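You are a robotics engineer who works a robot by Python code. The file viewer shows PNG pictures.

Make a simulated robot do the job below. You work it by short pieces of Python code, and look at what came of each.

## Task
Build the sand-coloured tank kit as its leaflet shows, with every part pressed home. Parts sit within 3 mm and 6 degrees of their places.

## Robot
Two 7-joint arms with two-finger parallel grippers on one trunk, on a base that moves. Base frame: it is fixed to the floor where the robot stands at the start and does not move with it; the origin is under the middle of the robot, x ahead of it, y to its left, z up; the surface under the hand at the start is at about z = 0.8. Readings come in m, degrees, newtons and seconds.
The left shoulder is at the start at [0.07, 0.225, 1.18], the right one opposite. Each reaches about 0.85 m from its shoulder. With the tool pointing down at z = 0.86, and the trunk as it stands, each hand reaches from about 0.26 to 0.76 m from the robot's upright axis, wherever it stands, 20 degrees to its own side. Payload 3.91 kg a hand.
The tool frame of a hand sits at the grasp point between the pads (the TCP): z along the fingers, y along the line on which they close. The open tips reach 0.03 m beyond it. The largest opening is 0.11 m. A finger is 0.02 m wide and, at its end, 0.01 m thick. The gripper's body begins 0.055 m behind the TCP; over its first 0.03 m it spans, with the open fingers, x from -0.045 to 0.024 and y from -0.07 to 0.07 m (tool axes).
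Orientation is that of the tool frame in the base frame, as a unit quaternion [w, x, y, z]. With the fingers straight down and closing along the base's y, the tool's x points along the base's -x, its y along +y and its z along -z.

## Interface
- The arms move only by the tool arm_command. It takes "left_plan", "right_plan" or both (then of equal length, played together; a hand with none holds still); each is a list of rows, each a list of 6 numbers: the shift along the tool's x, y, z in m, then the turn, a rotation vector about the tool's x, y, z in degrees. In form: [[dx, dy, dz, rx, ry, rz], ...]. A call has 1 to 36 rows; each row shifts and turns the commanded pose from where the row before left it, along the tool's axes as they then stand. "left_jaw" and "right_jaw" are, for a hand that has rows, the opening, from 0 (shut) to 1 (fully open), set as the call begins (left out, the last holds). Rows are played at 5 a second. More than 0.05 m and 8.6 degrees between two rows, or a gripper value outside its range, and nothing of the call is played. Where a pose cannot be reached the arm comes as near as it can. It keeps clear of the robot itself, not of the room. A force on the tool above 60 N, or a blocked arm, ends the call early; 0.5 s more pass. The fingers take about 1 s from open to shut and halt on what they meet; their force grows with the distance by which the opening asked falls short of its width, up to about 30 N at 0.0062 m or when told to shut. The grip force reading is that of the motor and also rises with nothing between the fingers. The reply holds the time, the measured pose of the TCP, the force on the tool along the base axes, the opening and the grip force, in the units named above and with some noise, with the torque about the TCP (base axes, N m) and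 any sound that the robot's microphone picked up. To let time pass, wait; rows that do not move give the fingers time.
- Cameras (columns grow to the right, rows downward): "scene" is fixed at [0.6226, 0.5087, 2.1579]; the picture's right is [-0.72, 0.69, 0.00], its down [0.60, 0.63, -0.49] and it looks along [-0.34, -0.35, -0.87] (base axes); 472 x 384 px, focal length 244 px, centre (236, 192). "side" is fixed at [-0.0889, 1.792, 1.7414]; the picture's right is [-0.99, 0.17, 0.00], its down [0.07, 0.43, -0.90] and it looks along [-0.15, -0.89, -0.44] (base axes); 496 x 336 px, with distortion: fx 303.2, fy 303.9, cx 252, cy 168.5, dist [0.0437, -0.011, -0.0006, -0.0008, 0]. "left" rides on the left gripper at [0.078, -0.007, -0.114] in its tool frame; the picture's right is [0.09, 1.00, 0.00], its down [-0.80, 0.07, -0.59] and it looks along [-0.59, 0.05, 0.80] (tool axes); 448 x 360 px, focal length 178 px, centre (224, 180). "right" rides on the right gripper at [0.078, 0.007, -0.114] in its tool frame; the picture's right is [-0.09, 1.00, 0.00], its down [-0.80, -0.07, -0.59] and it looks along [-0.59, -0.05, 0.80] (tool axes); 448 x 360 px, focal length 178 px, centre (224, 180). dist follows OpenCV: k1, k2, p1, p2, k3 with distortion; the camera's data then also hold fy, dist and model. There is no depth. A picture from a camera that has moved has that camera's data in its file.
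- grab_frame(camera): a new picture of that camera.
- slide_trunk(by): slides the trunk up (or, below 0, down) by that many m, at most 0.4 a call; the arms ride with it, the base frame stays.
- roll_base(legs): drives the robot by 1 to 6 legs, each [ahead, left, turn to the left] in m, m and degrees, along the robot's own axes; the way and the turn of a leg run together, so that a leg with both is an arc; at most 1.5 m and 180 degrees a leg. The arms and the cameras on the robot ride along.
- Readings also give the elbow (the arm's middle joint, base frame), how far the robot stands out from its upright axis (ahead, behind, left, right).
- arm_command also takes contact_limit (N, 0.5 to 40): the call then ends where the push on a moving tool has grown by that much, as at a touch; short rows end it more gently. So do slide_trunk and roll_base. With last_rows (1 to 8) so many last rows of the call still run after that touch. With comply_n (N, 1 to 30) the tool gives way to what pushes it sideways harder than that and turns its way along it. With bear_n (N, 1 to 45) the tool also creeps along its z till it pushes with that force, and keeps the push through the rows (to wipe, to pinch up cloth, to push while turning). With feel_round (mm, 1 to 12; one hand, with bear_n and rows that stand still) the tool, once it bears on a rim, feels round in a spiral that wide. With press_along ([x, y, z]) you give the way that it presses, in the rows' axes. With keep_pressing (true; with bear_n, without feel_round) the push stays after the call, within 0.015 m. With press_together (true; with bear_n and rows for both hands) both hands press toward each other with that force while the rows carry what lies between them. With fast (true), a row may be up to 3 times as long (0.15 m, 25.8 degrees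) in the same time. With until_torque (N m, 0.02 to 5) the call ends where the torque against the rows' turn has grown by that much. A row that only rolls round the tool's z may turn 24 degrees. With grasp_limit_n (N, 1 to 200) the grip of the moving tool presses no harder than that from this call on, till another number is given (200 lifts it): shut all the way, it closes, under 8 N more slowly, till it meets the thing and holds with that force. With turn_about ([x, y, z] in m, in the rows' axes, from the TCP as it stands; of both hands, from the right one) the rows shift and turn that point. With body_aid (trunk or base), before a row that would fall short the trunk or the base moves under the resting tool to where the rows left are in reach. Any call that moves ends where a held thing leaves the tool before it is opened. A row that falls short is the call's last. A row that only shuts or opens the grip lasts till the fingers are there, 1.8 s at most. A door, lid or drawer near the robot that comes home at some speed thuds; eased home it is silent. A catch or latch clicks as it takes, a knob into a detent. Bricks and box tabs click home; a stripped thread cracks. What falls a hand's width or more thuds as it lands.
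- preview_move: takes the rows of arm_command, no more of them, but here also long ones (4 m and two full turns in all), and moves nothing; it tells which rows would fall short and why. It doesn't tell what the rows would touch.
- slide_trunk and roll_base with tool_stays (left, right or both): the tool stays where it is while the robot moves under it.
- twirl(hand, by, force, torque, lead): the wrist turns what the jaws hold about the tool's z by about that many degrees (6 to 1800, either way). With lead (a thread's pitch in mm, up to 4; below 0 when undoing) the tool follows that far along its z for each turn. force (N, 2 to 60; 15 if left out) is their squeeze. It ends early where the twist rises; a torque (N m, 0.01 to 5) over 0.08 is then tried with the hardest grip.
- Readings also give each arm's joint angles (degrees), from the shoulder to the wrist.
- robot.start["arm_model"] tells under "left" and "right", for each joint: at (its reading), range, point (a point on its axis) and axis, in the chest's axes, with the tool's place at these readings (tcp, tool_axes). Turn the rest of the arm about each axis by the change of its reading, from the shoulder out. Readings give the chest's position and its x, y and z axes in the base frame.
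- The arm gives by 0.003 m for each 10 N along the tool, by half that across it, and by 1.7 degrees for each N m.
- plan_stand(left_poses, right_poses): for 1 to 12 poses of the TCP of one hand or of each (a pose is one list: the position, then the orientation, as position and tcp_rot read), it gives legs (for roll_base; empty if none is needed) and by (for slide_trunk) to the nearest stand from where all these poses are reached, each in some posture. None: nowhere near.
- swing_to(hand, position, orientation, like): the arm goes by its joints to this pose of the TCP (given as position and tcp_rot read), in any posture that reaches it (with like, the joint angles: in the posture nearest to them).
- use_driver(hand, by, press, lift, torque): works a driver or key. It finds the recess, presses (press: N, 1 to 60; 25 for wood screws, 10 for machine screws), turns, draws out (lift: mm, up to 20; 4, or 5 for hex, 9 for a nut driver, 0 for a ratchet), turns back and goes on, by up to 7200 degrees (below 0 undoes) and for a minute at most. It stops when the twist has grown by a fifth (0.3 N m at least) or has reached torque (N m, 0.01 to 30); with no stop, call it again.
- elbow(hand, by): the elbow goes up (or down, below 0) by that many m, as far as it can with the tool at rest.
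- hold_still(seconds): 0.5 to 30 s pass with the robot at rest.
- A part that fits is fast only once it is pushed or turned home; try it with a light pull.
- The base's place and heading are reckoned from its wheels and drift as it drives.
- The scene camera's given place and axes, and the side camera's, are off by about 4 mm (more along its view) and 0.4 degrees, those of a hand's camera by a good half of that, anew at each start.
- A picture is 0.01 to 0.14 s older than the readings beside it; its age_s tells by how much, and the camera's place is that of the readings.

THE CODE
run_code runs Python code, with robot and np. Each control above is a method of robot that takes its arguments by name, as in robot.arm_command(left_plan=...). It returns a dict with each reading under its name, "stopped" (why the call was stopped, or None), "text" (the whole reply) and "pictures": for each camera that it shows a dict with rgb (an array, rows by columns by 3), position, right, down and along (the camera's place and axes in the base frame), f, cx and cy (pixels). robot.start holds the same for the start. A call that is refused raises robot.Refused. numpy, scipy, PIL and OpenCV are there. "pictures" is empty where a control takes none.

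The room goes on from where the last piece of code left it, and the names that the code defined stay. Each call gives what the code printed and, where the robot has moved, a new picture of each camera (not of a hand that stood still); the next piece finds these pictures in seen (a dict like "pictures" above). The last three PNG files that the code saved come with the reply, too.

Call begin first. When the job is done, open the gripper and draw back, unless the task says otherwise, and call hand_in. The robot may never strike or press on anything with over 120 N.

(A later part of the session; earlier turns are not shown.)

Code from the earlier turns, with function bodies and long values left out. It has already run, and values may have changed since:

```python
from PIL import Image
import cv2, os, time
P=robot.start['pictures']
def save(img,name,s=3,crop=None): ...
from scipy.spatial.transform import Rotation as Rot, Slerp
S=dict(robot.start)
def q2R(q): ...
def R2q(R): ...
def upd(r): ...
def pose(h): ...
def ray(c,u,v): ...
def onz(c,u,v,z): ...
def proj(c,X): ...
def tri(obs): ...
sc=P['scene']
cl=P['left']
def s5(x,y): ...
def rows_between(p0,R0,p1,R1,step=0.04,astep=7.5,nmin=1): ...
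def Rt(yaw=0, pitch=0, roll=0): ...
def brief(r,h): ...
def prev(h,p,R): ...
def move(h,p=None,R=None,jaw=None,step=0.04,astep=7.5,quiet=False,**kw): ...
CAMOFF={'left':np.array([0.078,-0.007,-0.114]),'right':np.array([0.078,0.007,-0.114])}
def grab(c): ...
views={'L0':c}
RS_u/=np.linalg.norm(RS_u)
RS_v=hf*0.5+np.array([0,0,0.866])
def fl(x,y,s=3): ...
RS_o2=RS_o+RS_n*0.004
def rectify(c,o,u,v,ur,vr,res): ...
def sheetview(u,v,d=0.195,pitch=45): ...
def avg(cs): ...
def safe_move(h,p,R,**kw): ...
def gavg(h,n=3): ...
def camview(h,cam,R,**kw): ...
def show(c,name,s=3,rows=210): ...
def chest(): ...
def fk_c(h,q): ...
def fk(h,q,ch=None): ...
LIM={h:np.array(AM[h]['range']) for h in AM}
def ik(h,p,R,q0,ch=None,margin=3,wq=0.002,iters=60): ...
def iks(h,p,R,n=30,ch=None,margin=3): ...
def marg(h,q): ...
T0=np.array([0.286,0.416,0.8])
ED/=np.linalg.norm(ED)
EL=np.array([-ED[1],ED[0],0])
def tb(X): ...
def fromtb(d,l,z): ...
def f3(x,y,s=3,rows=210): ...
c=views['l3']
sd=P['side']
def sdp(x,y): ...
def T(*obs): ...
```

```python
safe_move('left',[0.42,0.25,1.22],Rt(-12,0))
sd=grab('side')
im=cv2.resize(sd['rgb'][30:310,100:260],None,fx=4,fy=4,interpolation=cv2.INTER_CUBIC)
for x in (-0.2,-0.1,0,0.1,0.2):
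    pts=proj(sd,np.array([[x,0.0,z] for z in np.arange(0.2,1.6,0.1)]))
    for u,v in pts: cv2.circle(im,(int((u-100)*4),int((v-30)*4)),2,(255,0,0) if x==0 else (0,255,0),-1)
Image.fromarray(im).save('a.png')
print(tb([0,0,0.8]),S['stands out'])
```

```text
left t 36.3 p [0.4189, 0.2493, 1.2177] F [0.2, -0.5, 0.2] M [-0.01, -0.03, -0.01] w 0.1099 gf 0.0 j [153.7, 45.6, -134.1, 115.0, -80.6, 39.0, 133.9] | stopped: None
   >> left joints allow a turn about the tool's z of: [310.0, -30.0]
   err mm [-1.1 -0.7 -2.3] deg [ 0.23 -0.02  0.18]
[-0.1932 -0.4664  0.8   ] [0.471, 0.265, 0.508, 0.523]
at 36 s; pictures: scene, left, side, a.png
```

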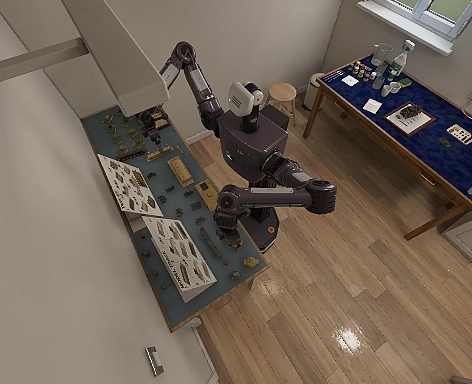

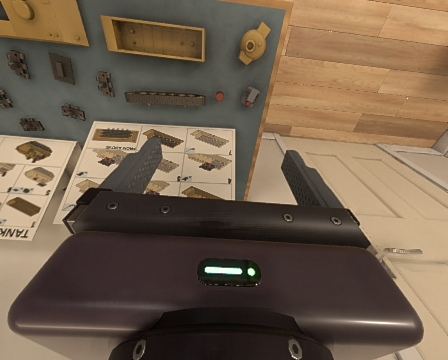

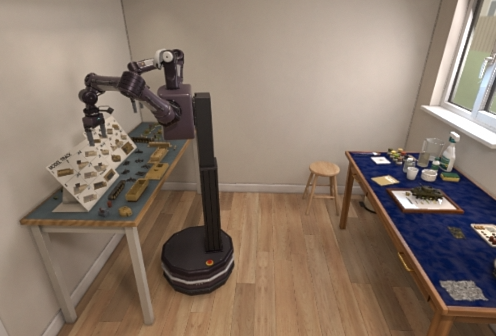

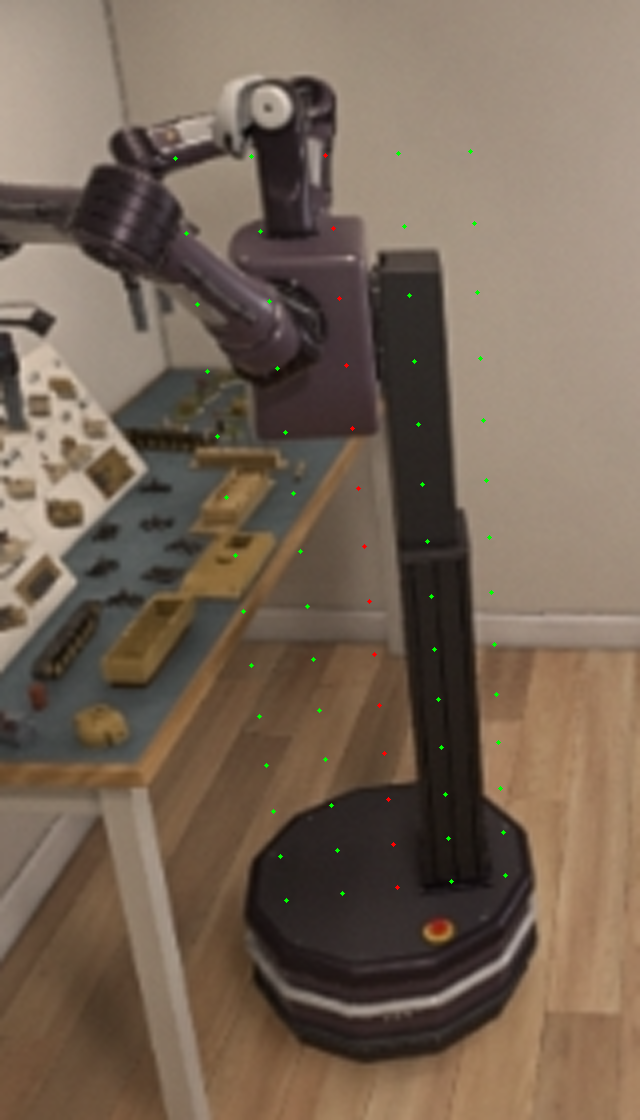

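```python
def plate(a,b,c_,d,n=42,m=30):
    s=np.linspace(0,1,n)[:,None,None];t=np.linspace(0,1,m)[None,:,None]
    return ((1-t)*((1-s)*np.array(a)+s*np.array(b))+t*((1-s)*np.array(c_)+s*np.array(d))).reshape(-1,3)
Lbl,Lbr,Ltl,Ltr=np.array([0.5425,0.2746,0.805]),np.array([0.4693,-0.1422,0.805]),np.array([0.691,0.2536,1.072]),np.array([0.619,-0.1634,1.068])
Rbl=RS_o2;Rbr=RS_o2+RS_u*0.42;Rtl=Rbl+RS_v*0.302;Rtr=Rbr+RS_v*0.302
def wedge(bl,br,tl,tr):
    u=br-bl;h=np.array([-u[1],u[0],0]);h/=np.linalg.norm(h)
    return plate(bl+0.19*u+h*0.185,bl+0.81*u+h*0.185,tl+0.19*u,tl+0.81*u,26,26)
OBS=np.vstack([plate(Lbl,Lbr,Ltl,Ltr),plate(Rbl,Rbr,Rtl,Rtr),wedge(Lbl,Lbr,Ltl,Ltr),wedge(Rbl,Rbr,Rtl,Rtr)])
WALL=0.596
def segd(P_,a,b):
    d=b-a;t=np.clip((P_-a)@d/(d@d+1e-12),0,1);return np.linalg.norm(P_-a-t[:,None]*d,axis=1).min()
HB=[((-.012,-.06,-.055),(.012,.06,.03)),((-.045,-.07,-.085),(.024,.07,-.055)),((-.045,-.055,-.14),(.045,.055,-.085)),((0.03,-.025,-.145),(.10,.025,-.098))]
def clear(h,q,ch=None,detail=False,fing=0.06):
    p,R,pts,_=fk(h,q,ch);o={}
    for n,a,b,r in (('upper',pts[1],pts[3],0.05),('elbow',pts[3],pts[3],0.065),('fore',pts[3],pts[5],0.045),('wrist',pts[5],pts[6],0.047)):
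        o[n]=segd(OBS,a,b)-r;o[n+'W']=WALL-max(tb(a)[0],tb(b)[0])-r
    L=(OBS-p)@R
    for i,(lo,hi) in enumerate(HB):
        lo=np.array(lo);hi=np.array(hi)
        if i==0: lo[1]=-fing;hi[1]=fing
        o['h%d'%i]=np.linalg.norm(np.maximum(np.maximum(lo-L,L-hi),0),axis=1).min()
        cs=np.array([[x,y,z] for x in (lo[0],hi[0]) for y in (lo[1],hi[1]) for z in (lo[2],hi[2])])@R.T+p
        o['h%dW'%i]=WALL-((cs-T0)@ED).max()
    if detail: return {k:round(float(v),3) for k,v in sorted(o.items(),key=lambda x:x[1])[:5]}
    return min(o.values())
def stand(d,l,head,z):
    p=fromtb(d,l,z);return p,Rot.from_euler('z',head,degrees=True).as_matrix()
t=time.time()
for st in [(-0.06,-0.45,-12,1.40),(-0.06,-0.60,-12,1.40),(-0.06,-0.30,-12,1.40),(-0.06,-0.30,-40,1.40),(-0.06,-0.60,15,1.40),(-0.06,-0.45,-12,1.25)]:
    ch=stand(*st)
    for h in ('left','right'):
        sol=iks(h,fromtb(0.54,-0.30,0.835),Rt(-12,3),14,ch)
        best=sorted(sol,key=lambda q:-clear(h,q,ch))[:1]
        print(st,h,len(sol),[(q.round(0),clear(h,q,ch,True)) for q in best])
print(time.time()-t)
```

```text
(-0.06, -0.45, -12, 1.4) left 3 [(array([ 46.,   0., -23.,  18., -29., -56.,  42.]), {'fore': -0.036, 'h3': 0.0, 'h1W': 0.014, 'h2W': 0.016, 'wristW': 0.016})]
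(-0.06, -0.45, -12, 1.4) right 0 []
(-0.06, -0.6, -12, 1.4) left 8 [(array([  61.,    7., -144.,   10.,  -35.,   38.,  131.]), {'fore': -0.025, 'h3': 0.0, 'h1W': 0.014, 'h2W': 0.016, 'wristW': 0.017})]
(-0.06, -0.6, -12, 1.4) right 0 []
(-0.06, -0.3, -12, 1.4) left 0 []
(-0.06, -0.3, -12, 1.4) right 0 []
(-0.06, -0.3, -40, 1.4) left 7 [(array([  77.,  -10.,  144.,   56.,   32.,   14., -124.]), {'h3': 0.0, 'fore': 0.006, 'h1W': 0.014, 'h2W': 0.016, 'wristW': 0.016})]
(-0.06, -0.3, -40, 1.4) right 0 []
(-0.06, -0.6, 15, 1.4) left 0 []
(-0.06, -0.6, 15, 1.4) right 0 []
(-0.06, -0.45, -12, 1.25) left 7 [(array([  78.,   16., -100.,   49.,  -70.,   -2.,  124.]), {'fore': -0.032, 'h3': 0.0, 'h1W': 0.014, 'h2W': 0.016, 'wristW': 0.016})]
(-0.06, -0.45, -12, 1.25) right 0 []
13.162999868392944
at 36 s; pictures: none, as the robot has not moved
```

```python
def base(): return np.array(S['robot x, y, heading'])
def goto(xy,head):
    b=base();th=np.radians(b[2]);d=np.array(xy[:2])-b[:2]
    dth=np.radians(head-b[2])
    loc=np.array([[np.cos(th),np.sin(th)],[-np.sin(th),np.cos(th)]])@d
    legs=[]
    if np.linalg.norm(loc)>0.003: legs.append([float(loc[0]),float(loc[1]),0.0])
    if abs(dth)>0.005: legs.append([0.0,0.0,float(np.degrees(dth))])
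    r=upd(robot.roll_base(legs=legs));print('base',base(),tb([*base()[:2],0.8]),r['stopped']);brief(r,'left');brief(r,'right')
    return r
goto(fromtb(-0.075,-0.45,0),-12)
ch=chest();print(ch)
for yaw,pitch,cam in [(-102,10,(0.50,-0.12,1.27)),(-80,10,(0.50,-0.12,1.27)),(-70,10,(0.47,-0.15,1.27)),(-102,20,(0.50,-0.05,1.25)),(-102,0,(0.50,-0.25,1.28))]:
    R=Rt(yaw,pitch);p=fromtb(*cam)-R@CAMOFF['left']
    print(yaw,pitch,tb(p),prev('left',p,R)['text'])
```

```text
base [  0.1192  -0.0121 -11.5   ] [-0.0741 -0.4534  0.8   ] None
left t 39.0 p [0.5824, 0.1473, 1.2189] F [-0.3, -0.6, -0.2] M [0.02, -0.01, -0.03] w 0.1099 gf 0.0 j [153.7, 45.5, -134.0, 115.0, -80.7, 39.0, 134.0] | stopped: None
right t 39.0 p [0.363, -0.4699, 1.1995] F [-0.4, 0.4, 0.2] M [-0.01, 0.0, -0.03] w 0.1102 gf 0.1 j [16.1, 133.5, -7.5, 125.7, -72.0, 39.8, 134.7] | stopped: None
(array([ 0.1263, -0.0139,  1.2999]), array([[ 0.9792,  0.2028,  0.0024],
       [-0.2028,  0.9792, -0.0012],
       [-0.0026,  0.0007,  1.    ]]))
-102 10 [ 0.507  -0.2166  1.1713] every row is in reach
-80 10 [ 0.5427 -0.2069  1.1713] every row is in reach
-70 10 [ 0.5271 -0.2282  1.1713] every row is in reach
-102 20 [ 0.507  -0.1623  1.1696] every row is in reach
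-102 0 [ 0.507 -0.328  1.166] every row is in reach
at 39 s; pictures: scene, right, left, side
```

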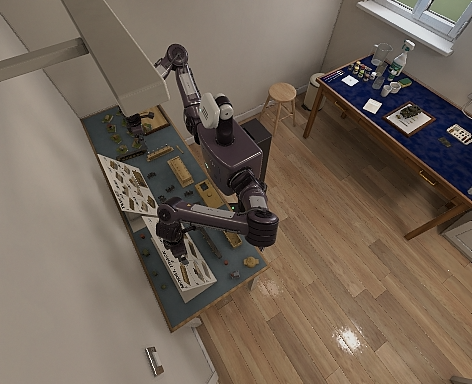

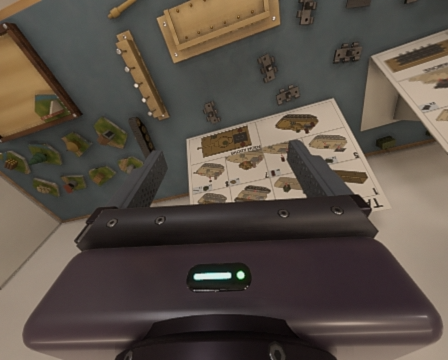

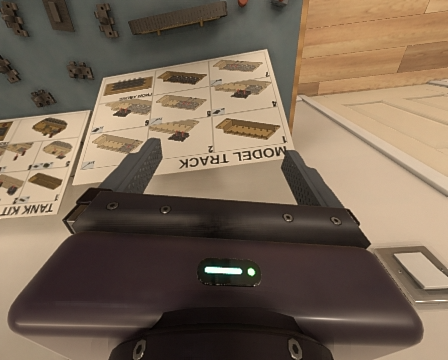

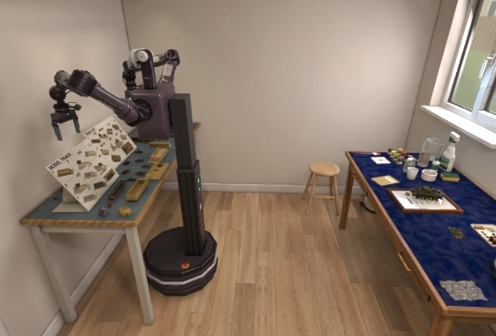

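```python
c=seen['left']
save(c['rgb'],'b.png',6,(360,230,448,320));save(seen['scene']['rgb'],'c.png',10,(135,335,175,384))
print('switch',T((c,418,271),(seen['scene'],155,360)))
views['l4']=c=camview('left',fromtb(0.48,-0.12,1.27),Rt(-102,10))
show(c,'a.png')
```

```text
switch (array([0.8808, 0.3831, 1.19  ]), array([0.5886, 0.0916, 1.19  ]), [0.0068, 0.0068])
left t 42.2 p [0.7177, 0.1007, 1.1706] F [0.9, 0.3, -0.2] M [0.0, 0.01, 0.02] w 0.1099 gf 0.2 j [131.2, 34.0, -133.0, 83.2, -68.5, 41.9, 45.5] | stopped: None
   >> left joints allow a turn about the tool's z of: [220.0, -130.0]
   err mm [ 0.4035 -2.1175 -0.6765] deg [-0.05 -0.15  0.03]
at 42 s; pictures: scene, left, side, b.png, c.png, a.png
```

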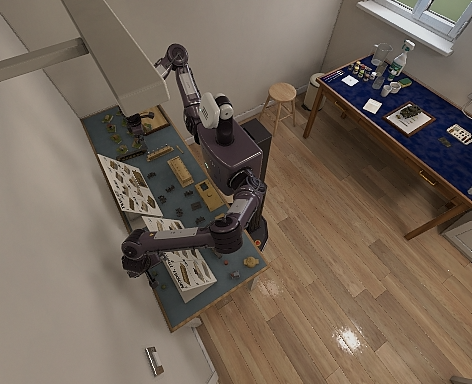

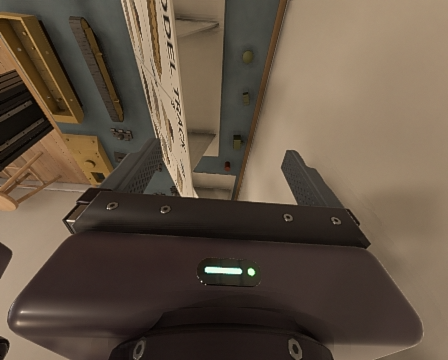

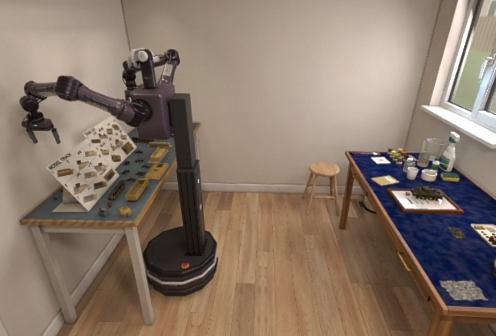

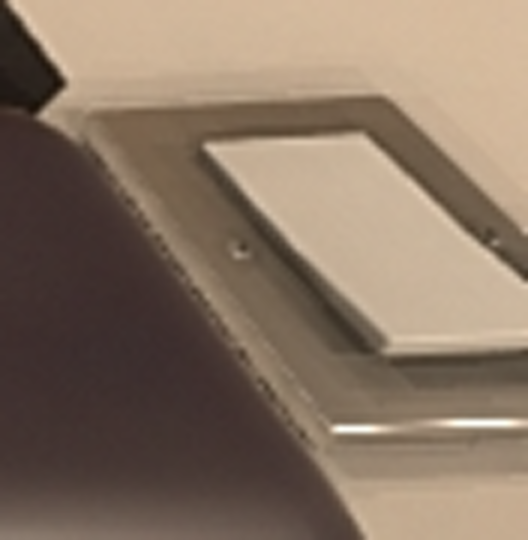

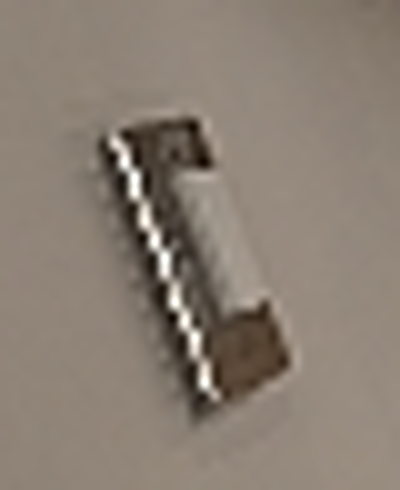

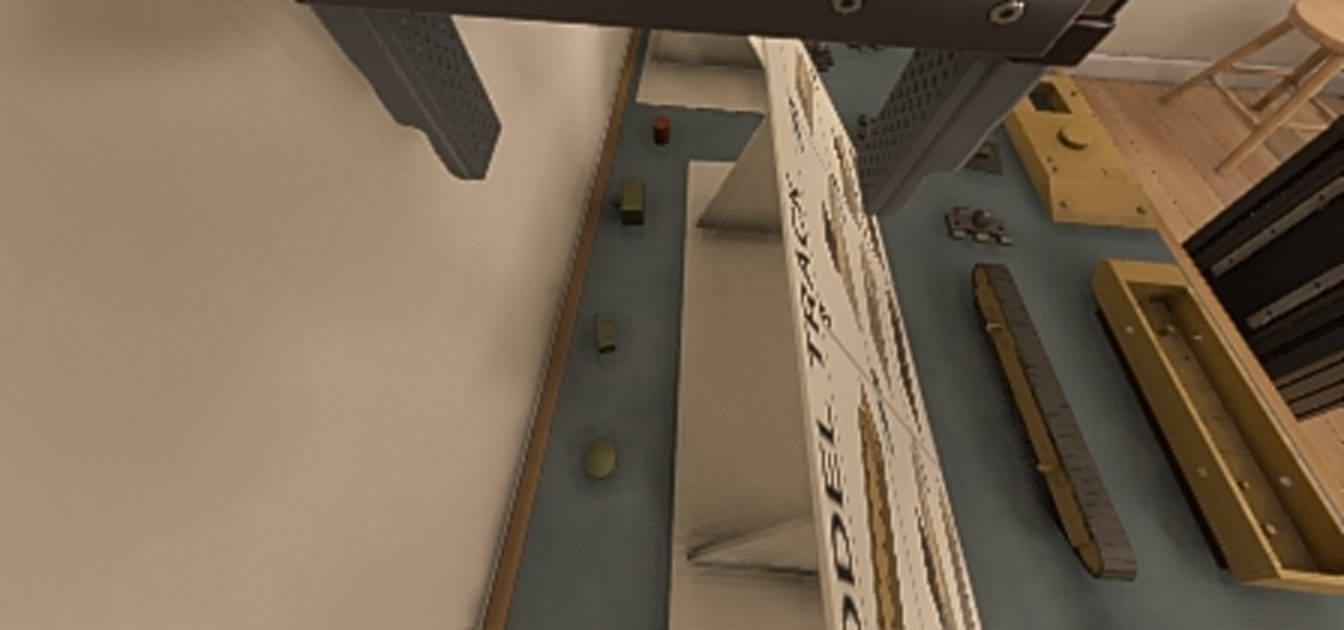

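```python
views['l5']=c=camview('left',fromtb(0.485,-0.33,1.24),Rt(-102,0))
save(c['rgb'][:210][::-1,::-1],'a.png',6,(130,0,330,210))
save(views['l4']['rgb'][:210][::-1,::-1],'b.png',6,(130,0,330,210))
```

```text
left t 43.8 p [0.6814, -0.0856, 1.1279] F [0.7, -0.3, -0.3] M [0.02, 0.01, -0.02] w 0.1099 gf 0.1 j [120.7, 4.8, -124.1, 72.3, -69.8, 38.5, 64.9] | stopped: None
   >> left joints allow a turn about the tool's z of: [250.0, -110.0]
   err mm [-0.971  -0.1757  1.9   ] deg [0.12 0.39 0.39]
at 44 s; pictures: scene, left, side, a.png, b.png
```

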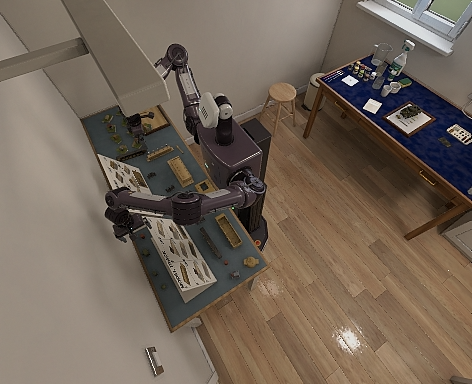

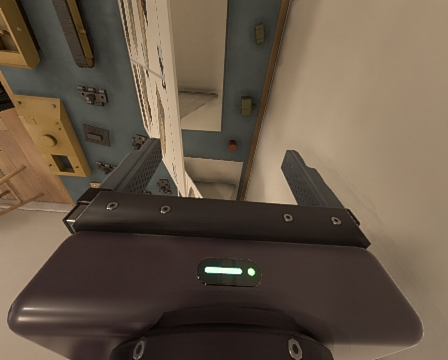

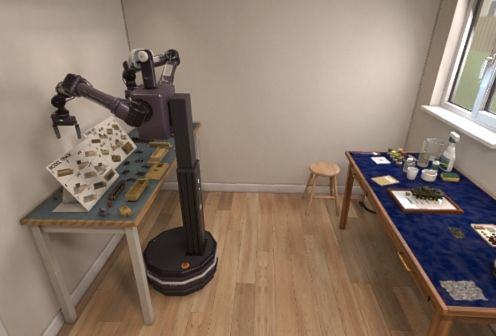

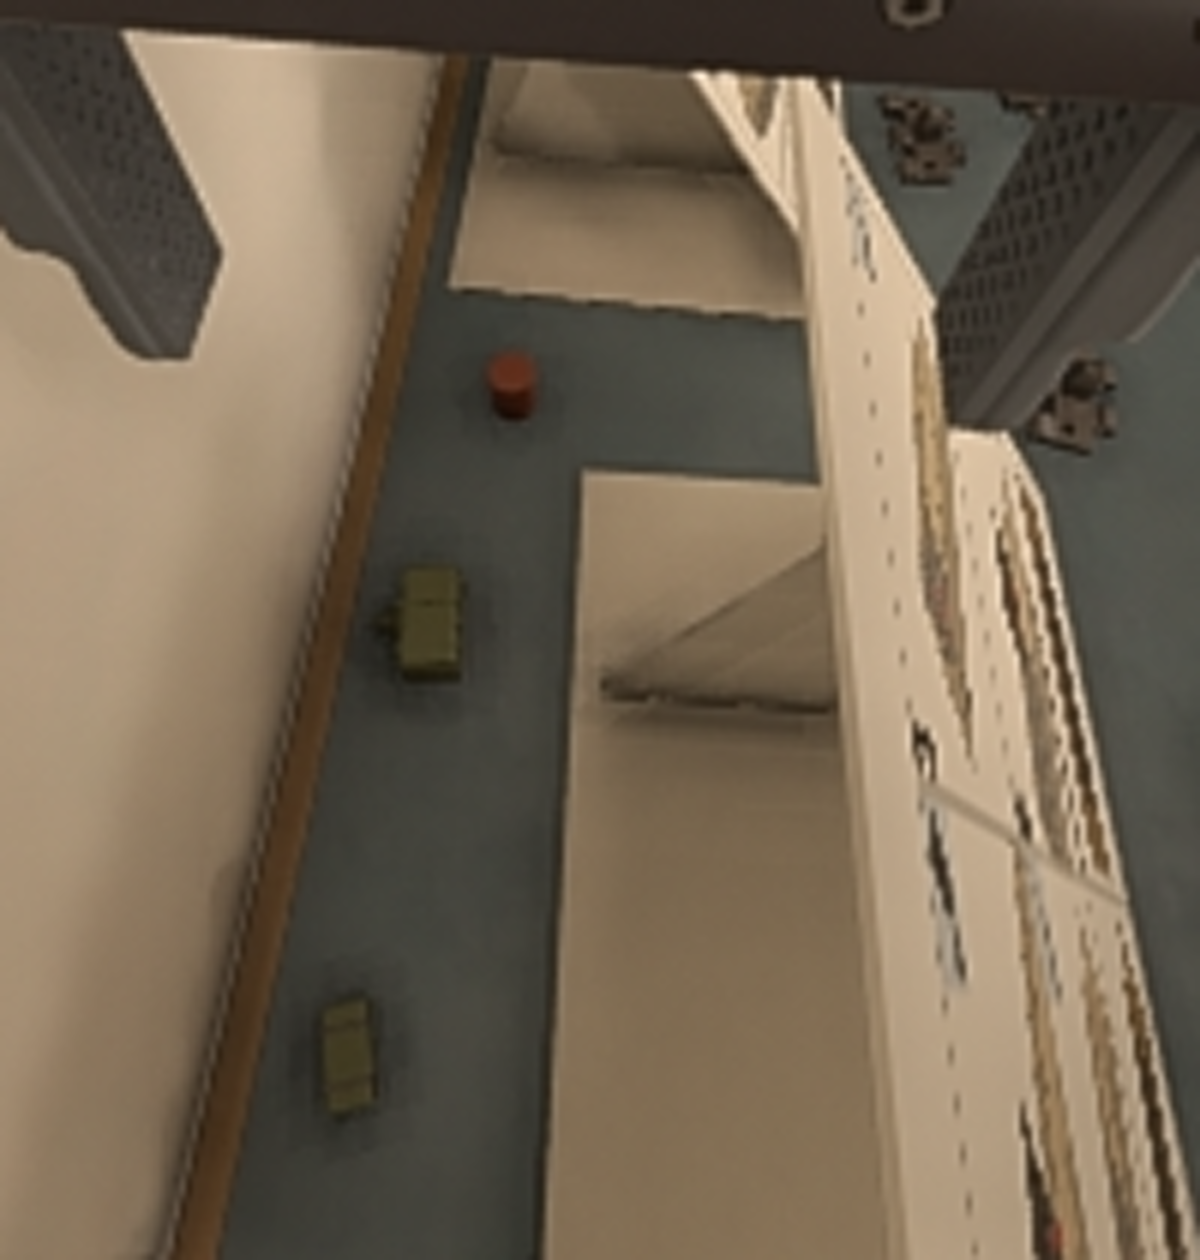

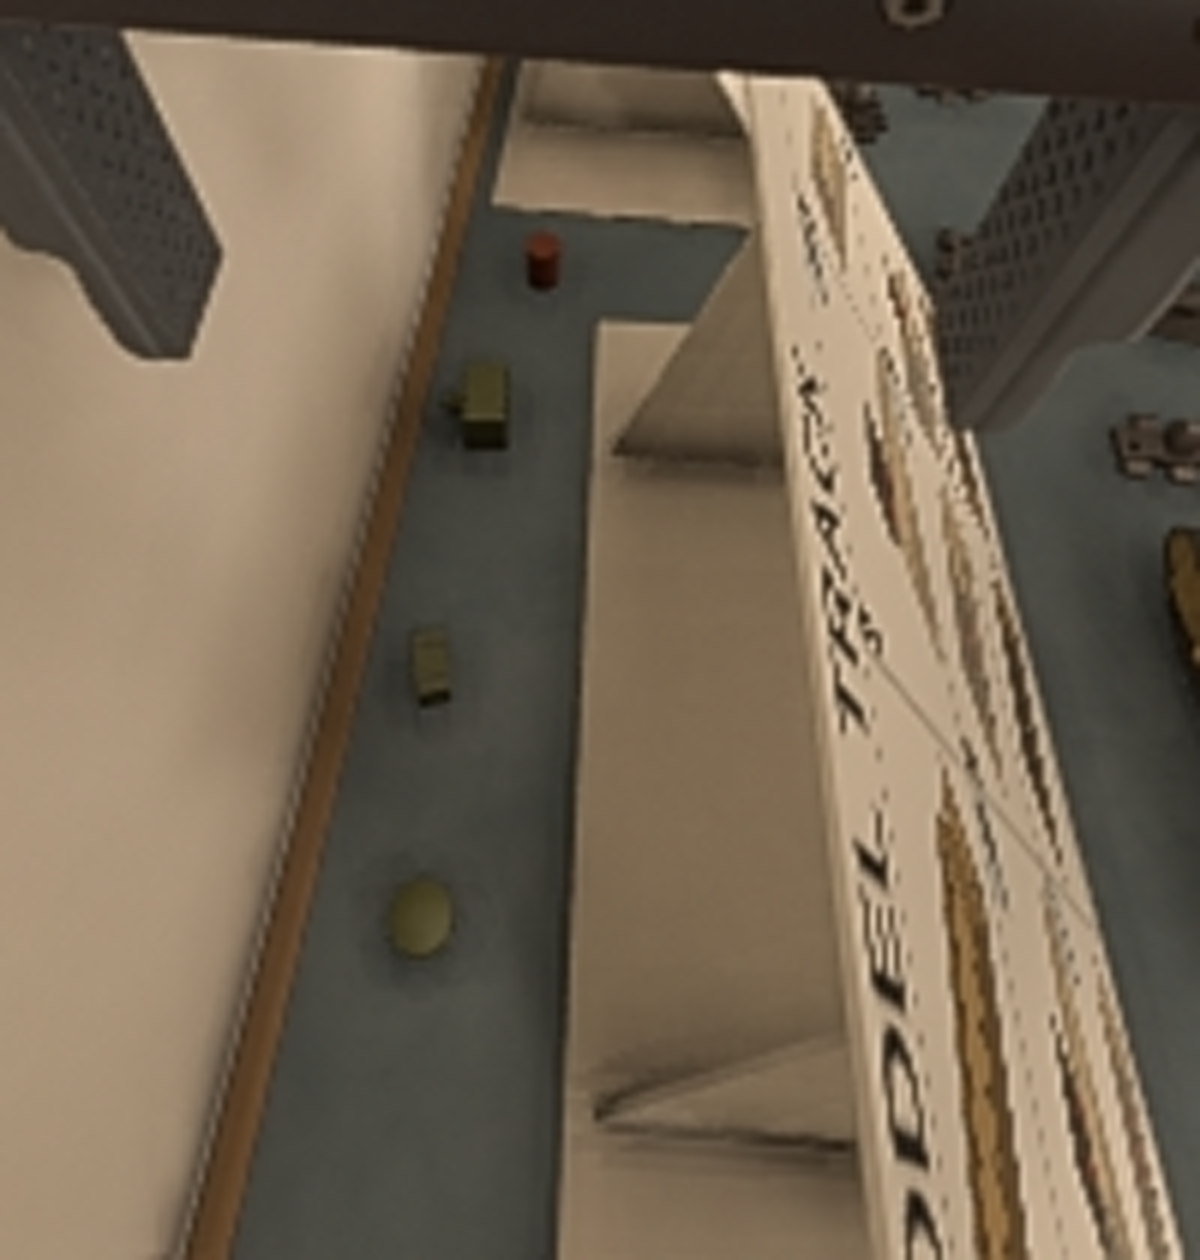

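```python
def f6(x,y,x0=130,y0=0,s=6,rows=210): return (448-(x0+x/s),rows-(y0+y/s))
a,b=views['l5'],views['l4']
for n,pa,pb in [('drum top',(512,373),(543,245)),('ammo top',(431,613),(486,392)),('stow top',(349,1052),(431,659)),('plate corner',(583,471),(598,323)),('Rplate corner',(448,287),(493,205)),('fin foot',(602,688),(614,451)),('Rfin foot',(494,150),(520,120)),('sheet top r',(795,75),(750,72))]:
    print(n,T((a,*f6(*pa)),(b,*f6(*pb))))
print('hatch top',tb(onz(b,*f6(422,917),0.818)))
for c_,pp in [(a,(175,1210)),(a,(300,680)),(a,(440,70)),(b,(185,1240)),(b,(340,610)),(b,(483,65))]: print('edge',tb(onz(c_,*f6(*pp),0.806)))
for c_,pp in [(a,(888,1240)),(a,(835,700)),(a,(800,200)),(b,(855,1200)),(b,(790,560)),(b,(755,170))]: print('sheet top back edge',tb(onz(c_,*f6(*pp),1.068)))
def onplane(c,u,v,o,n):
    p,d=ray(c,u,v);return p+d*((o-p)@n)/(d@n)
foot=tri([(a,*f6(602,688)),(b,*f6(614,451))])[0]
ul=(Lbl-Lbr)/np.linalg.norm(Lbl-Lbr)
for c_,pp in [(b,(690,330)),(b,(750,232)),(a,(822,545))]: print('fin edge',tb(onplane(c_,*f6(*pp),foot,ul)))
print('fin1 foot',tb(onz(b,*f6(595,1116),0.81)))
```

```text
drum top (array([ 0.6871, -0.2119,  0.8322]), array([ 0.523 , -0.5307,  0.8322]), [0.001, 0.001])
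ammo top (array([ 0.7258, -0.1196,  0.8276]), array([ 0.5416, -0.4324,  0.8276]), [0.0008, 0.0008])
stow top (array([0.7576, 0.0052, 0.8182]), array([ 0.5467, -0.3037,  0.8182]), [0.0008, 0.0008])
plate corner (array([ 0.6603, -0.177 ,  0.8023]), array([ 0.4895, -0.5022,  0.8023]), [0.0006, 0.0006])
Rplate corner (array([ 0.7124, -0.2724,  0.8068]), array([ 0.5603, -0.5846,  0.8068]), [0.0004, 0.0004])
fin foot (array([ 0.6649, -0.0898,  0.8103]), array([ 0.4758, -0.4159,  0.8103]), [0.0009, 0.0009])
Rfin foot (array([ 0.686 , -0.3574,  0.8011]), array([ 0.5522, -0.6732,  0.8011]), [0.0024, 0.0024])
sheet top r (array([ 0.5204, -0.3808,  0.812 ]), array([ 0.395 , -0.7306,  0.812 ]), [0.0033, 0.0033])
hatch top [ 0.5345 -0.2139  0.818 ]
edge [ 0.5916 -0.2624  0.806 ]
edge [ 0.5891 -0.409   0.806 ]
edge [ 0.586  -0.7222  0.806 ]
edge [ 0.5932 -0.1269  0.806 ]
edge [ 0.5933 -0.3261  0.806 ]
edge [ 0.5873 -0.7254  0.806 ]
sheet top back edge [ 0.4423 -0.308   1.068 ]
sheet top back edge [ 0.4451 -0.3667  1.068 ]
sheet top back edge [ 0.4466 -0.4599  1.068 ]
sheet top back edge [ 0.4393 -0.1368  1.068 ]
sheet top back edge [ 0.4422 -0.2304  1.068 ]
sheet top back edge [ 0.4446 -0.3463  1.068 ]
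fin edge [ 0.4482 -0.4169  0.9079]
fin edge [ 0.4306 -0.4175  0.9703]
fin edge [ 0.4282 -0.4176  0.9865]
fin1 foot [ 0.4692 -0.1667  0.81  ]
at 44 s; pictures: none, as the robot has not moved
```

```python
safe_move('left',fromtb(0.45,-0.33,1.17),Rt(-102,0),quiet=True)
safe_move('left',fromtb(0.33,-0.32,1.15),Rt(-102,0),jaw=0.35)
for yaw,pitch,cam in [(78,75,(0.33,-0.66,1.22)),(70,70,(0.28,-0.66,1.22)),(60,70,(0.22,-0.64,1.22)),(50,70,(0.2,-0.64,1.22))]:
    R=Rt(yaw,pitch);p=fromtb(*cam)-R@CAMOFF['right']
    print(yaw,pitch,tb(p),prev('right',p,R)['text'])
```

```text
left t 46.4 p [0.5419, 0.0367, 1.1471] F [0.6, -0.6, 0.1] M [0.02, 0.0, 0.0] w 0.0381 gf 0.1 j [134.4, 36.0, -118.1, 121.1, -71.7, 29.7, 80.9] | stopped: None
   >> left joints allow a turn about the tool's z of: [260.0, -90.0]
   err mm [-0.3123  2.3481 -2.9   ] deg [-0.07  0.09 -0.02]
78 75 [ 0.337  -0.5297  1.2658] every row is in reach
70 70 [ 0.3055 -0.5285  1.2543] every row is in reach
60 70 [ 0.268  -0.5149  1.2543] right hand would fall short: row 6, 7, 8, 9, 10, 11, 12 (row 6: joint 4 at its end (1 is at the shoulder); short by 0.007 m and 2.0 degrees; the last pose is in reach with the trunk moved by -0.1 m; with body_aid the robot looks for a place from which the rows are in reach)
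50 70 [ 0.269  -0.5251  1.2543] right hand would fall short: row 6, 7, 8, 9, 10, 11, 12, 13, 14 (row 6: joint 4, 5 at its end (1 is at the shoulder); short by 0.012 m and 4.0 degrees; the last pose is in reach with the trunk moved by -0.15 m; with body_aid the robot looks for a place from which the rows are in reach)
at 46 s; pictures: scene, left, side
```

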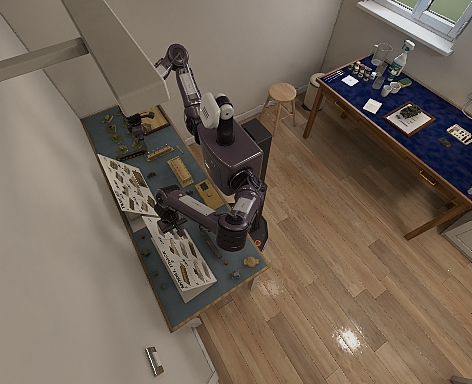

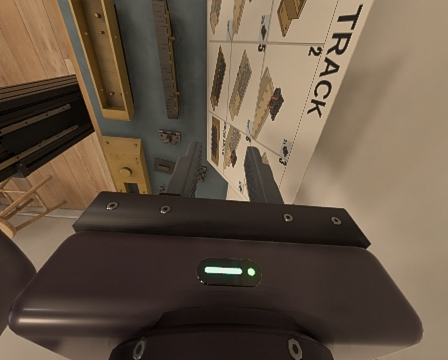

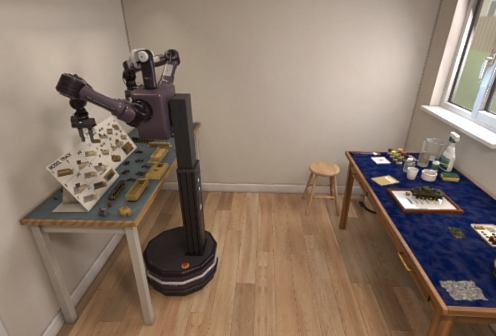

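```python
def handview(name):
    c=gavg('right');p,R=pose('left')
    n=R[:,np.argmax(np.abs(R.T@c['along']))];ax=np.argmax(np.abs(R.T@c['along']))
    u=R[:,1] if ax==0 else R[:,0]
    im=rectify(c,p,u,-R[:,2],(-0.13,0.13),(-0.04,0.24),0.00025)
    for t in np.arange(-0.12,0.121,0.02):
        x=int((t+0.13)/0.00025);cv2.line(im,(x,0),(x,im.shape[0]),(0,255,0) if abs(t)>1e-6 else (255,0,0),1)
    for t in np.arange(-0.02,0.24,0.02):
        y=int((0.24-t)/0.00025);cv2.line(im,(0,y),(im.shape[1],y),(0,255,0) if abs(t)>1e-6 else (255,0,0),1)
    Image.fromarray(im).save(name);print('cam in tool',R.T@(c['position']-p));return c
camview('right',fromtb(0.30,-0.68,1.27),Rt(74,70))
views['h1']=handview('a.png')
safe_move('left',pose('left')[0],Rt(-12,0))
views['h2']=handview('b.png')
```

```text
right t 50.2 p [0.479, -0.1853, 1.3065] F [-0.4, -0.8, 0.1] M [-0.04, 0.0, -0.03] w 0.1102 gf 0.1 j [51.5, 75.1, -24.3, 130.5, -45.1, 39.6, 86.8] | stopped: None
   >> right joints allow a turn about the tool's z of: [90.0, -260.0]
   err mm [-2.589  -0.4581  2.1943] deg [ 0.03 -0.18  0.1 ]
cam in tool [-0.362  -0.0312 -0.1242]
left t 53.2 p [0.5407, 0.0372, 1.1483] F [-0.3, 0.2, 1.0] M [0.02, 0.02, -0.04] w 0.0381 gf 0.0 j [133.4, 36.3, -116.7, 121.2, -72.9, 29.5, 171.2] | stopped: None
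   >> left joints allow a turn about the tool's z of: [350.0, 0.0]
   err mm [-0.6 -0.1  0.6] deg [0.01 0.11 0.18]
cam in tool [ 0.0308 -0.3626 -0.124 ]
at 53 s; pictures: scene, right, left, side, a.png, b.png
```

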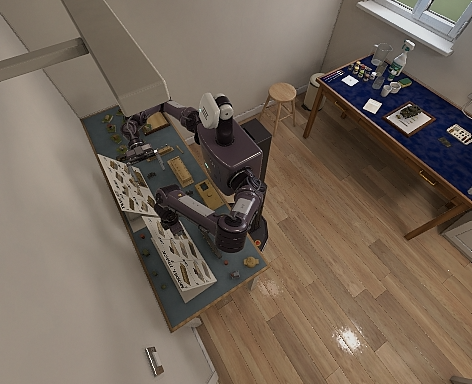

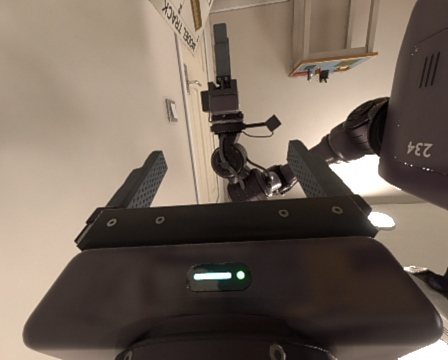

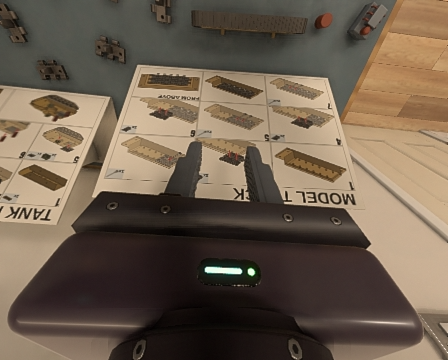

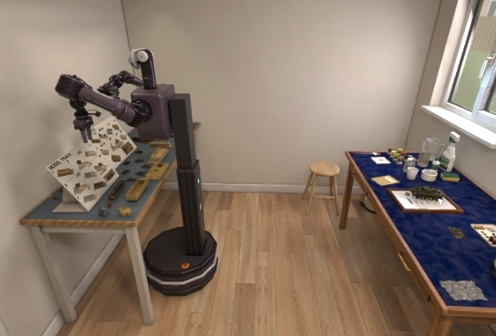

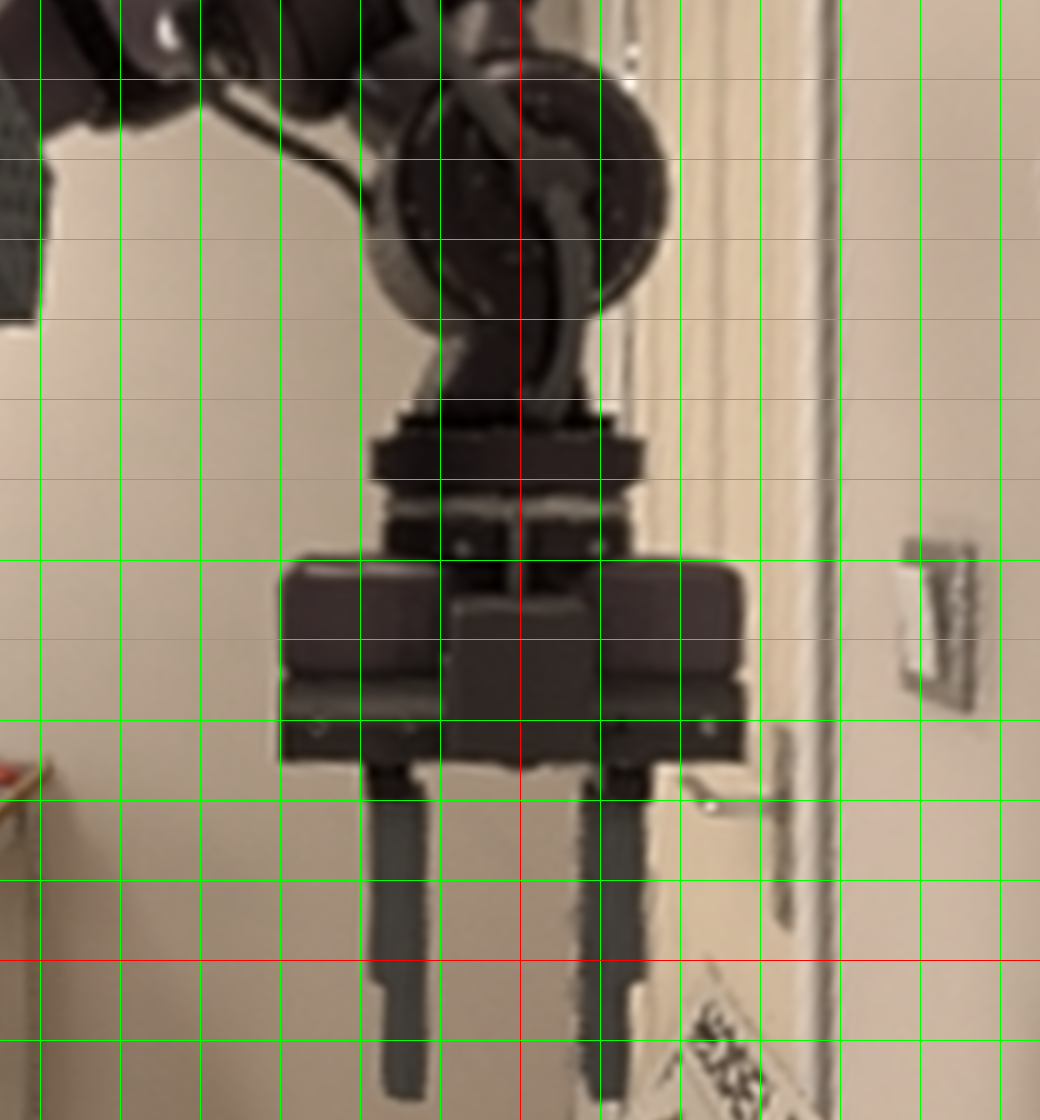

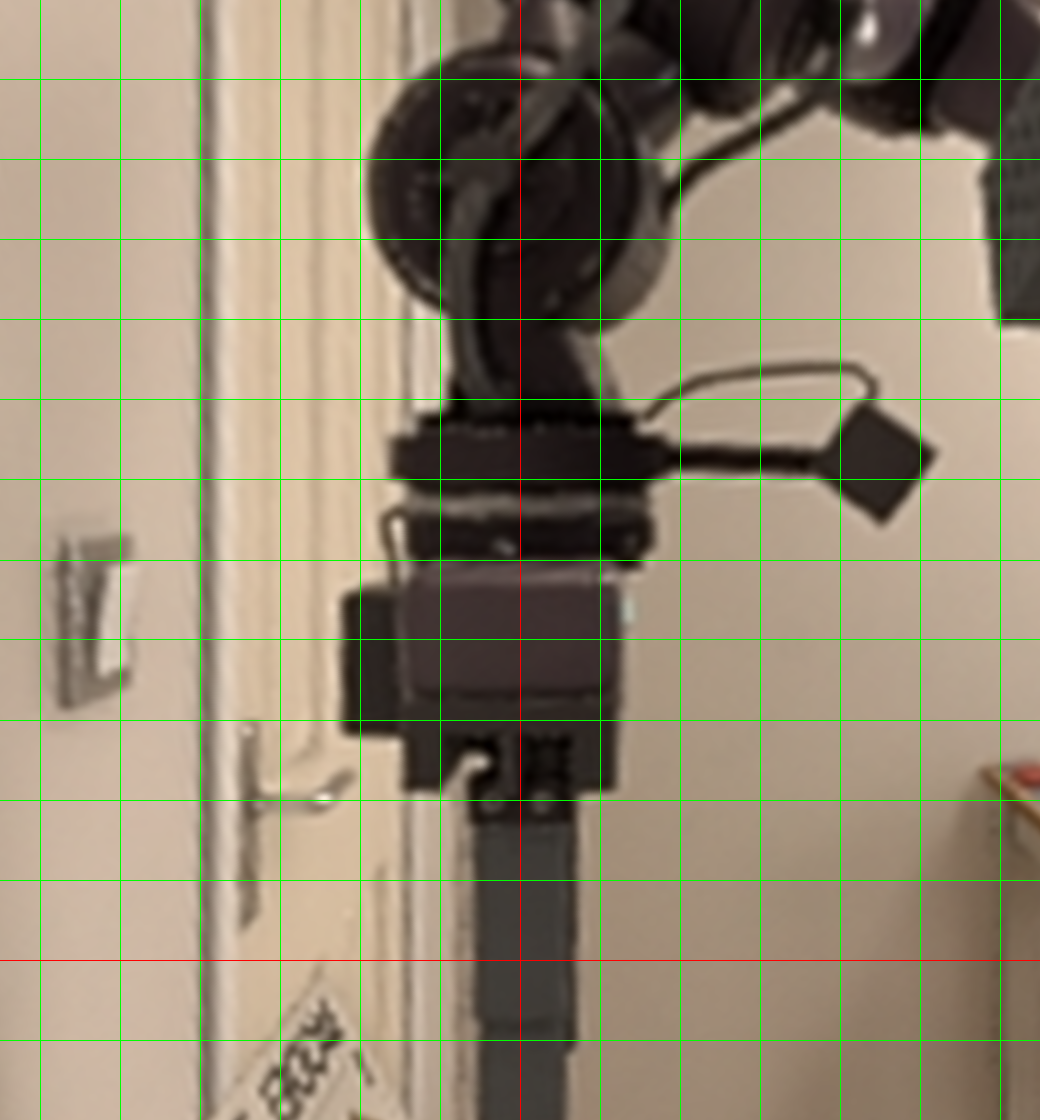

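```python
def fin(l,d0):
    return plate(fromtb(d0,l,0.81),fromtb(d0-0.19,l,0.81),fromtb(d0-0.06,l,1.02),fromtb(d0-0.07,l,1.02),10,22)
Ltl=fromtb(0.439,-0.078,1.07);Ltr=fromtb(0.448,-0.50,1.07)
print(tb(Rtl),tb(Rtr),tb(Rbl))
OBS=np.vstack([plate(Lbl,Lbr,Ltl,Ltr),plate(Rbl,Rbr,Rtl,Rtr),fin(-0.167,0.47),fin(-0.416,0.477),fin(-0.673,0.553)])
WALL=0.600
HB=[((-.012,-.06,-.055),(.012,.06,.03)),((-.025,-.056,-.10),(.025,.056,-.055)),((-.045,-.018,-.095),(0,.018,-.058)),((0.03,-.022,-.142),(.102,.022,-.108))]
def clear(h,q,ch=None,detail=False,fing=0.04):
    p,R,pts,_=fk(h,q,ch);o={}
    for n,a,b,r in (('upper',pts[1],pts[3],0.05),('elbow',pts[3],pts[3],0.065),('fore',pts[3],pts[5],0.043),('wrist',pts[5],pts[6],0.045)):
        o[n]=segd(OBS,a,b)-r;o[n+'W']=WALL-max(tb(a)[0],tb(b)[0])-r
    L=(OBS-p)@R
    for i,(lo,hi) in enumerate(HB):
        lo=np.array(lo);hi=np.array(hi)
        if i==0: lo[1]=-fing;hi[1]=fing
        o['h%d'%i]=np.linalg.norm(np.maximum(np.maximum(lo-L,L-hi),0),axis=1).min()
        cs=np.array([[x,y,z] for x in (lo[0],hi[0]) for y in (lo[1],hi[1]) for z in (lo[2],hi[2])])@R.T+p
        o['h%dW'%i]=WALL-((cs-T0)@ED).max()
    if detail=='all': return o
    if detail: return {k:round(float(v),3) for k,v in sorted(o.items(),key=lambda x:x[1])[:4]}
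    return min(o.values())
def family(h,p,R,q0,ch,margin=2):
    # walk the elbow circle from several seeds
    out=[]
    for s in [q0,[120,30,-130,80,-60,30,60],[100,10,-140,70,-40,20,60],[80,-5,140,60,30,15,-120],[150,45,-140,90,-50,20,60],[170,60,-145,100,-40,10,60]]:
        q,e=ik(h,p,R,s,ch,margin)
        if e<5e-4: out.append(q)
    return out
t=time.time()
for st in [(-0.06,-0.45,-12,1.30),(-0.06,-0.45,-12,1.18),(-0.06,-0.45,-35,1.30),(-0.06,-0.45,-35,1.18),(-0.06,-0.45,-55,1.30),(-0.06,-0.45,-55,1.18),(-0.06,-0.55,-55,1.25),(-0.06,-0.55,-35,1.25)]:
    ch=stand(*st);print(st)
    for n,pp in dict(hatch=(0.5345,-0.214),stow=(0.54,-0.304),ammo=(0.535,-0.432),drum=(0.523,-0.53)).items():
        sol=family('left',fromtb(*pp,0.84),Rt(-102,5),S['left_joint angles'],ch)
        fc=[clear('left',q,ch,'all')['fore'] for q in sol]
        print('   ',n,len(sol),(sol[int(np.argmax(fc))].round(0),round(max(fc),3),round(min(fc),3)) if sol else '')
print(time.time()-t)
```

```text
[ 0.5174 -0.5838  1.0685] [ 0.5143 -1.0038  1.0685] [ 0.3664 -0.5827  0.807 ]
(-0.06, -0.45, -12, 1.3)
    hatch 6 (array([  89.,   17., -145.,   54.,  -36.,   31.,   53.]), np.float64(-0.004), np.float64(-0.041))
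    stow 5 (array([  88.,    6., -145.,   51.,  -36.,   32.,   62.]), np.float64(-0.002), np.float64(-0.004))
    ammo 5 (array([  82.,  -11., -145.,   36.,  -40.,   36.,   69.]), np.float64(-0.014), np.float64(-0.016))
    drum 0 
(-0.06, -0.45, -12, 1.18)
    hatch 6 (array([ 107.,   22., -145.,   70.,  -43.,   34.,   54.]), np.float64(-0.013), np.float64(-0.037))
    stow 5 (array([ 106.,   11., -144.,   67.,  -41.,   35.,   64.]), np.float64(-0.009), np.float64(-0.013))
    ammo 5 (array([ 103.,   -5., -142.,   58.,  -41.,   39.,   76.]), np.float64(-0.015), np.float64(-0.02))
    drum 5 (array([  98.,  -20., -144.,   44.,  -42.,   45.,   82.]), np.float64(-0.031), np.float64(-0.036))
(-0.06, -0.45, -35, 1.3)
    hatch 6 (array([  97.,   58., -145.,   78.,  -38.,   16.,   48.]), np.float64(0.01), np.float64(-0.041))
    stow 5 (array([  96.,   45., -145.,   79.,  -36.,   16.,   61.]), np.float64(0.019), np.float64(0.017))
    ammo 5 (array([  95.,   27., -145.,   74.,  -34.,   18.,   78.]), np.float64(0.017), np.float64(0.015))
    drum 5 (array([  92.,   13., -143.,   65.,  -35.,   22.,   87.]), np.float64(0.004), np.float64(0.003))
(-0.06, -0.45, -35, 1.18)
    hatch 5 (array([ 119.,   67., -145.,   89.,  -59.,   15.,   44.]), np.float64(-0.012), np.float64(-0.012))
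    stow 5 (array([ 116.,   53., -145.,   91.,  -52.,   18.,   59.]), np.float64(0.003), np.float64(0.001))
    ammo 5 (array([ 112.,   33., -143.,   87.,  -45.,   22.,   78.]), np.float64(0.008), np.float64(0.004))
    drum 5 (array([ 108.,   18., -140.,   79.,  -44.,   25.,   87.]), np.float64(-0.001), np.float64(-0.003))
(-0.06, -0.45, -55, 1.3)
    hatch 4 (array([ 106.,   98., -143.,   86.,  -50.,    5.,   32.]), np.float64(0.003), np.float64(-0.038))
    stow 5 (array([ 103.,   84., -145.,   90.,  -44.,    5.,   49.]), np.float64(0.018), np.float64(-0.038))
    ammo 5 (array([  99.,   63., -145.,   90.,  -39.,    6.,   70.]), np.float64(0.026), np.float64(0.026))
    drum 5 (array([  97.,   46., -145.,   86.,  -36.,    9.,   85.]), np.float64(0.018), np.float64(0.018))
(-0.06, -0.45, -55, 1.18)
    hatch 5 (array([ 100.,  109., -111.,   95.,  -77.,    0.,   30.]), np.float64(-0.036), np.float64(-0.041))
    stow 5 (array([ 120.,   99., -130.,   99.,  -77.,   -3.,   43.]), np.float64(-0.029), np.float64(-0.039))
    ammo 5 (array([ 123.,   73., -145.,  101.,  -61.,    6.,   68.]), np.float64(0.008), np.float64(0.007))
    drum 5 (array([ 117.,   53., -145.,   98.,  -51.,   12.,   85.]), np.float64(0.011), np.float64(0.01))
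(-0.06, -0.55, -55, 1.25)
    hatch 6 (array([  96.,  109., -122.,   79.,  -62.,    8.,   14.]), np.float64(-0.017), np.float64(-0.039))
    stow 6 (array([ 108.,  105., -131.,   88.,  -65.,    0.,   26.]), np.float64(-0.015), np.float64(-0.041))
    ammo 6 (array([ 115.,   88., -145.,   97.,  -57.,    1.,   50.]), np.float64(0.002), np.float64(-0.04))
    drum 5 (array([ 110.,   70., -145.,   99.,  -49.,    3.,   69.]), np.float64(0.01), np.float64(0.009))
(-0.06, -0.55, -35, 1.25)
    hatch 6 (array([ 106.,   71., -145.,   76.,  -50.,   18.,   31.]), np.float64(-0.006), np.float64(-0.04))
    stow 6 (array([ 106.,   62., -145.,   82.,  -47.,   16.,   45.]), np.float64(0.004), np.float64(-0.042))
    ammo 5 (array([ 104.,   45., -145.,   86.,  -42.,   15.,   65.]), np.float64(0.01), np.float64(0.008))
    drum 5 (array([ 103.,   31., -144.,   84.,  -39.,   17.,   78.]), np.float64(0.005), np.float64(0.002))
4.6273133754730225
at 53 s; pictures: none, as the robot has not moved
```

```python
def ik3(h,p,R,j3,ch,seed=[95,45,-145,75,-36,16,61]):
    old=LIM[h][2].copy();LIM[h][2]=[j3-2.01,j3+2.01]
    s=list(seed);s[2]=j3
    try: q,e=ik(h,p,R,s,ch,2)
    finally: LIM[h][2]=old
    return q if e<5e-4 else None
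parts_gap=dict(hatch=(0.5345,-0.214),stow=(0.54,-0.304),ammo=(0.535,-0.432),drum=(0.523,-0.53))
for st in [(d,l,hd,z) for d,l in [(-0.05,-0.38),(-0.05,-0.48)] for hd in (-40,-52,-65) for z in (1.35,1.42)]:
    ch=stand(*st);s=str(st)
    for n,pp in parts_gap.items():
        s+=' | '+n
        for j3 in (-145,-125,-105):
            q=ik3('left',fromtb(*pp,0.84),Rt(-102,5),j3,ch)
            s+=' %6.3f'%clear('left',q,ch,'all')['fore'] if q is not None else '   --  '
    print(s)
```

```text
(-0.05, -0.38, -40, 1.35) | hatch  0.023  0.017  0.011 | stow  0.030  0.024  0.016 | ammo  0.023  0.019  0.012 | drum  0.005  0.002 -0.004
(-0.05, -0.38, -40, 1.42) | hatch  0.026  0.021  0.015 | stow  0.030  0.025  0.019 | ammo  0.019  0.016  0.010 | drum -0.005   --     --  
(-0.05, -0.38, -52, 1.35) | hatch  0.026  0.022  0.019 | stow  0.034  0.030  0.025 | ammo  0.031  0.028  0.023 | drum  0.017  0.015  0.011
(-0.05, -0.38, -52, 1.42) | hatch  0.032  0.028  0.024 | stow  0.037  0.033  0.029 | ammo  0.030  0.027  0.023 | drum  0.013  0.011  0.008
(-0.05, -0.38, -65, 1.35) | hatch  0.024  0.027  0.028 | stow  0.035  0.034  0.033 | ammo  0.035  0.033  0.030 | drum  0.024  0.023  0.020
(-0.05, -0.38, -65, 1.42) | hatch  0.036  0.034  0.033 | stow  0.041  0.039  0.037 | ammo  0.036  0.034  0.031 | drum  0.021  0.021  0.019
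(-0.05, -0.48, -40, 1.35) | hatch  0.017  0.011  0.006 | stow  0.025  0.019  0.012 | ammo  0.024  0.019  0.012 | drum  0.013  0.009  0.003
(-0.05, -0.48, -40, 1.42) | hatch  0.022  0.018  0.013 | stow  0.028  0.023  0.017 | ammo  0.024  0.020  0.014 | drum  0.010  0.007  0.002
(-0.05, -0.48, -52, 1.35) | hatch  0.019  0.017  0.016 | stow  0.027  0.024  0.021 | ammo  0.029  0.025  0.020 | drum  0.020  0.017  0.013
(-0.05, -0.48, -52, 1.42) | hatch  0.028  0.025  0.022 | stow  0.034  0.030  0.026 | ammo  0.031  0.027  0.023 | drum  0.019  0.017  0.013
(-0.05, -0.48, -65, 1.35) | hatch  0.019  0.026  0.028 | stow  0.026  0.029  0.031 | ammo  0.031  0.029  0.027 | drum  0.024  0.022  0.019
(-0.05, -0.48, -65, 1.42) | hatch  0.033  0.032  0.031 | stow  0.038  0.036  0.035 | ammo  0.035  0.033  0.031 | drum  0.024  0.022  0.020
at 53 s; pictures: none, as the robot has not moved
```

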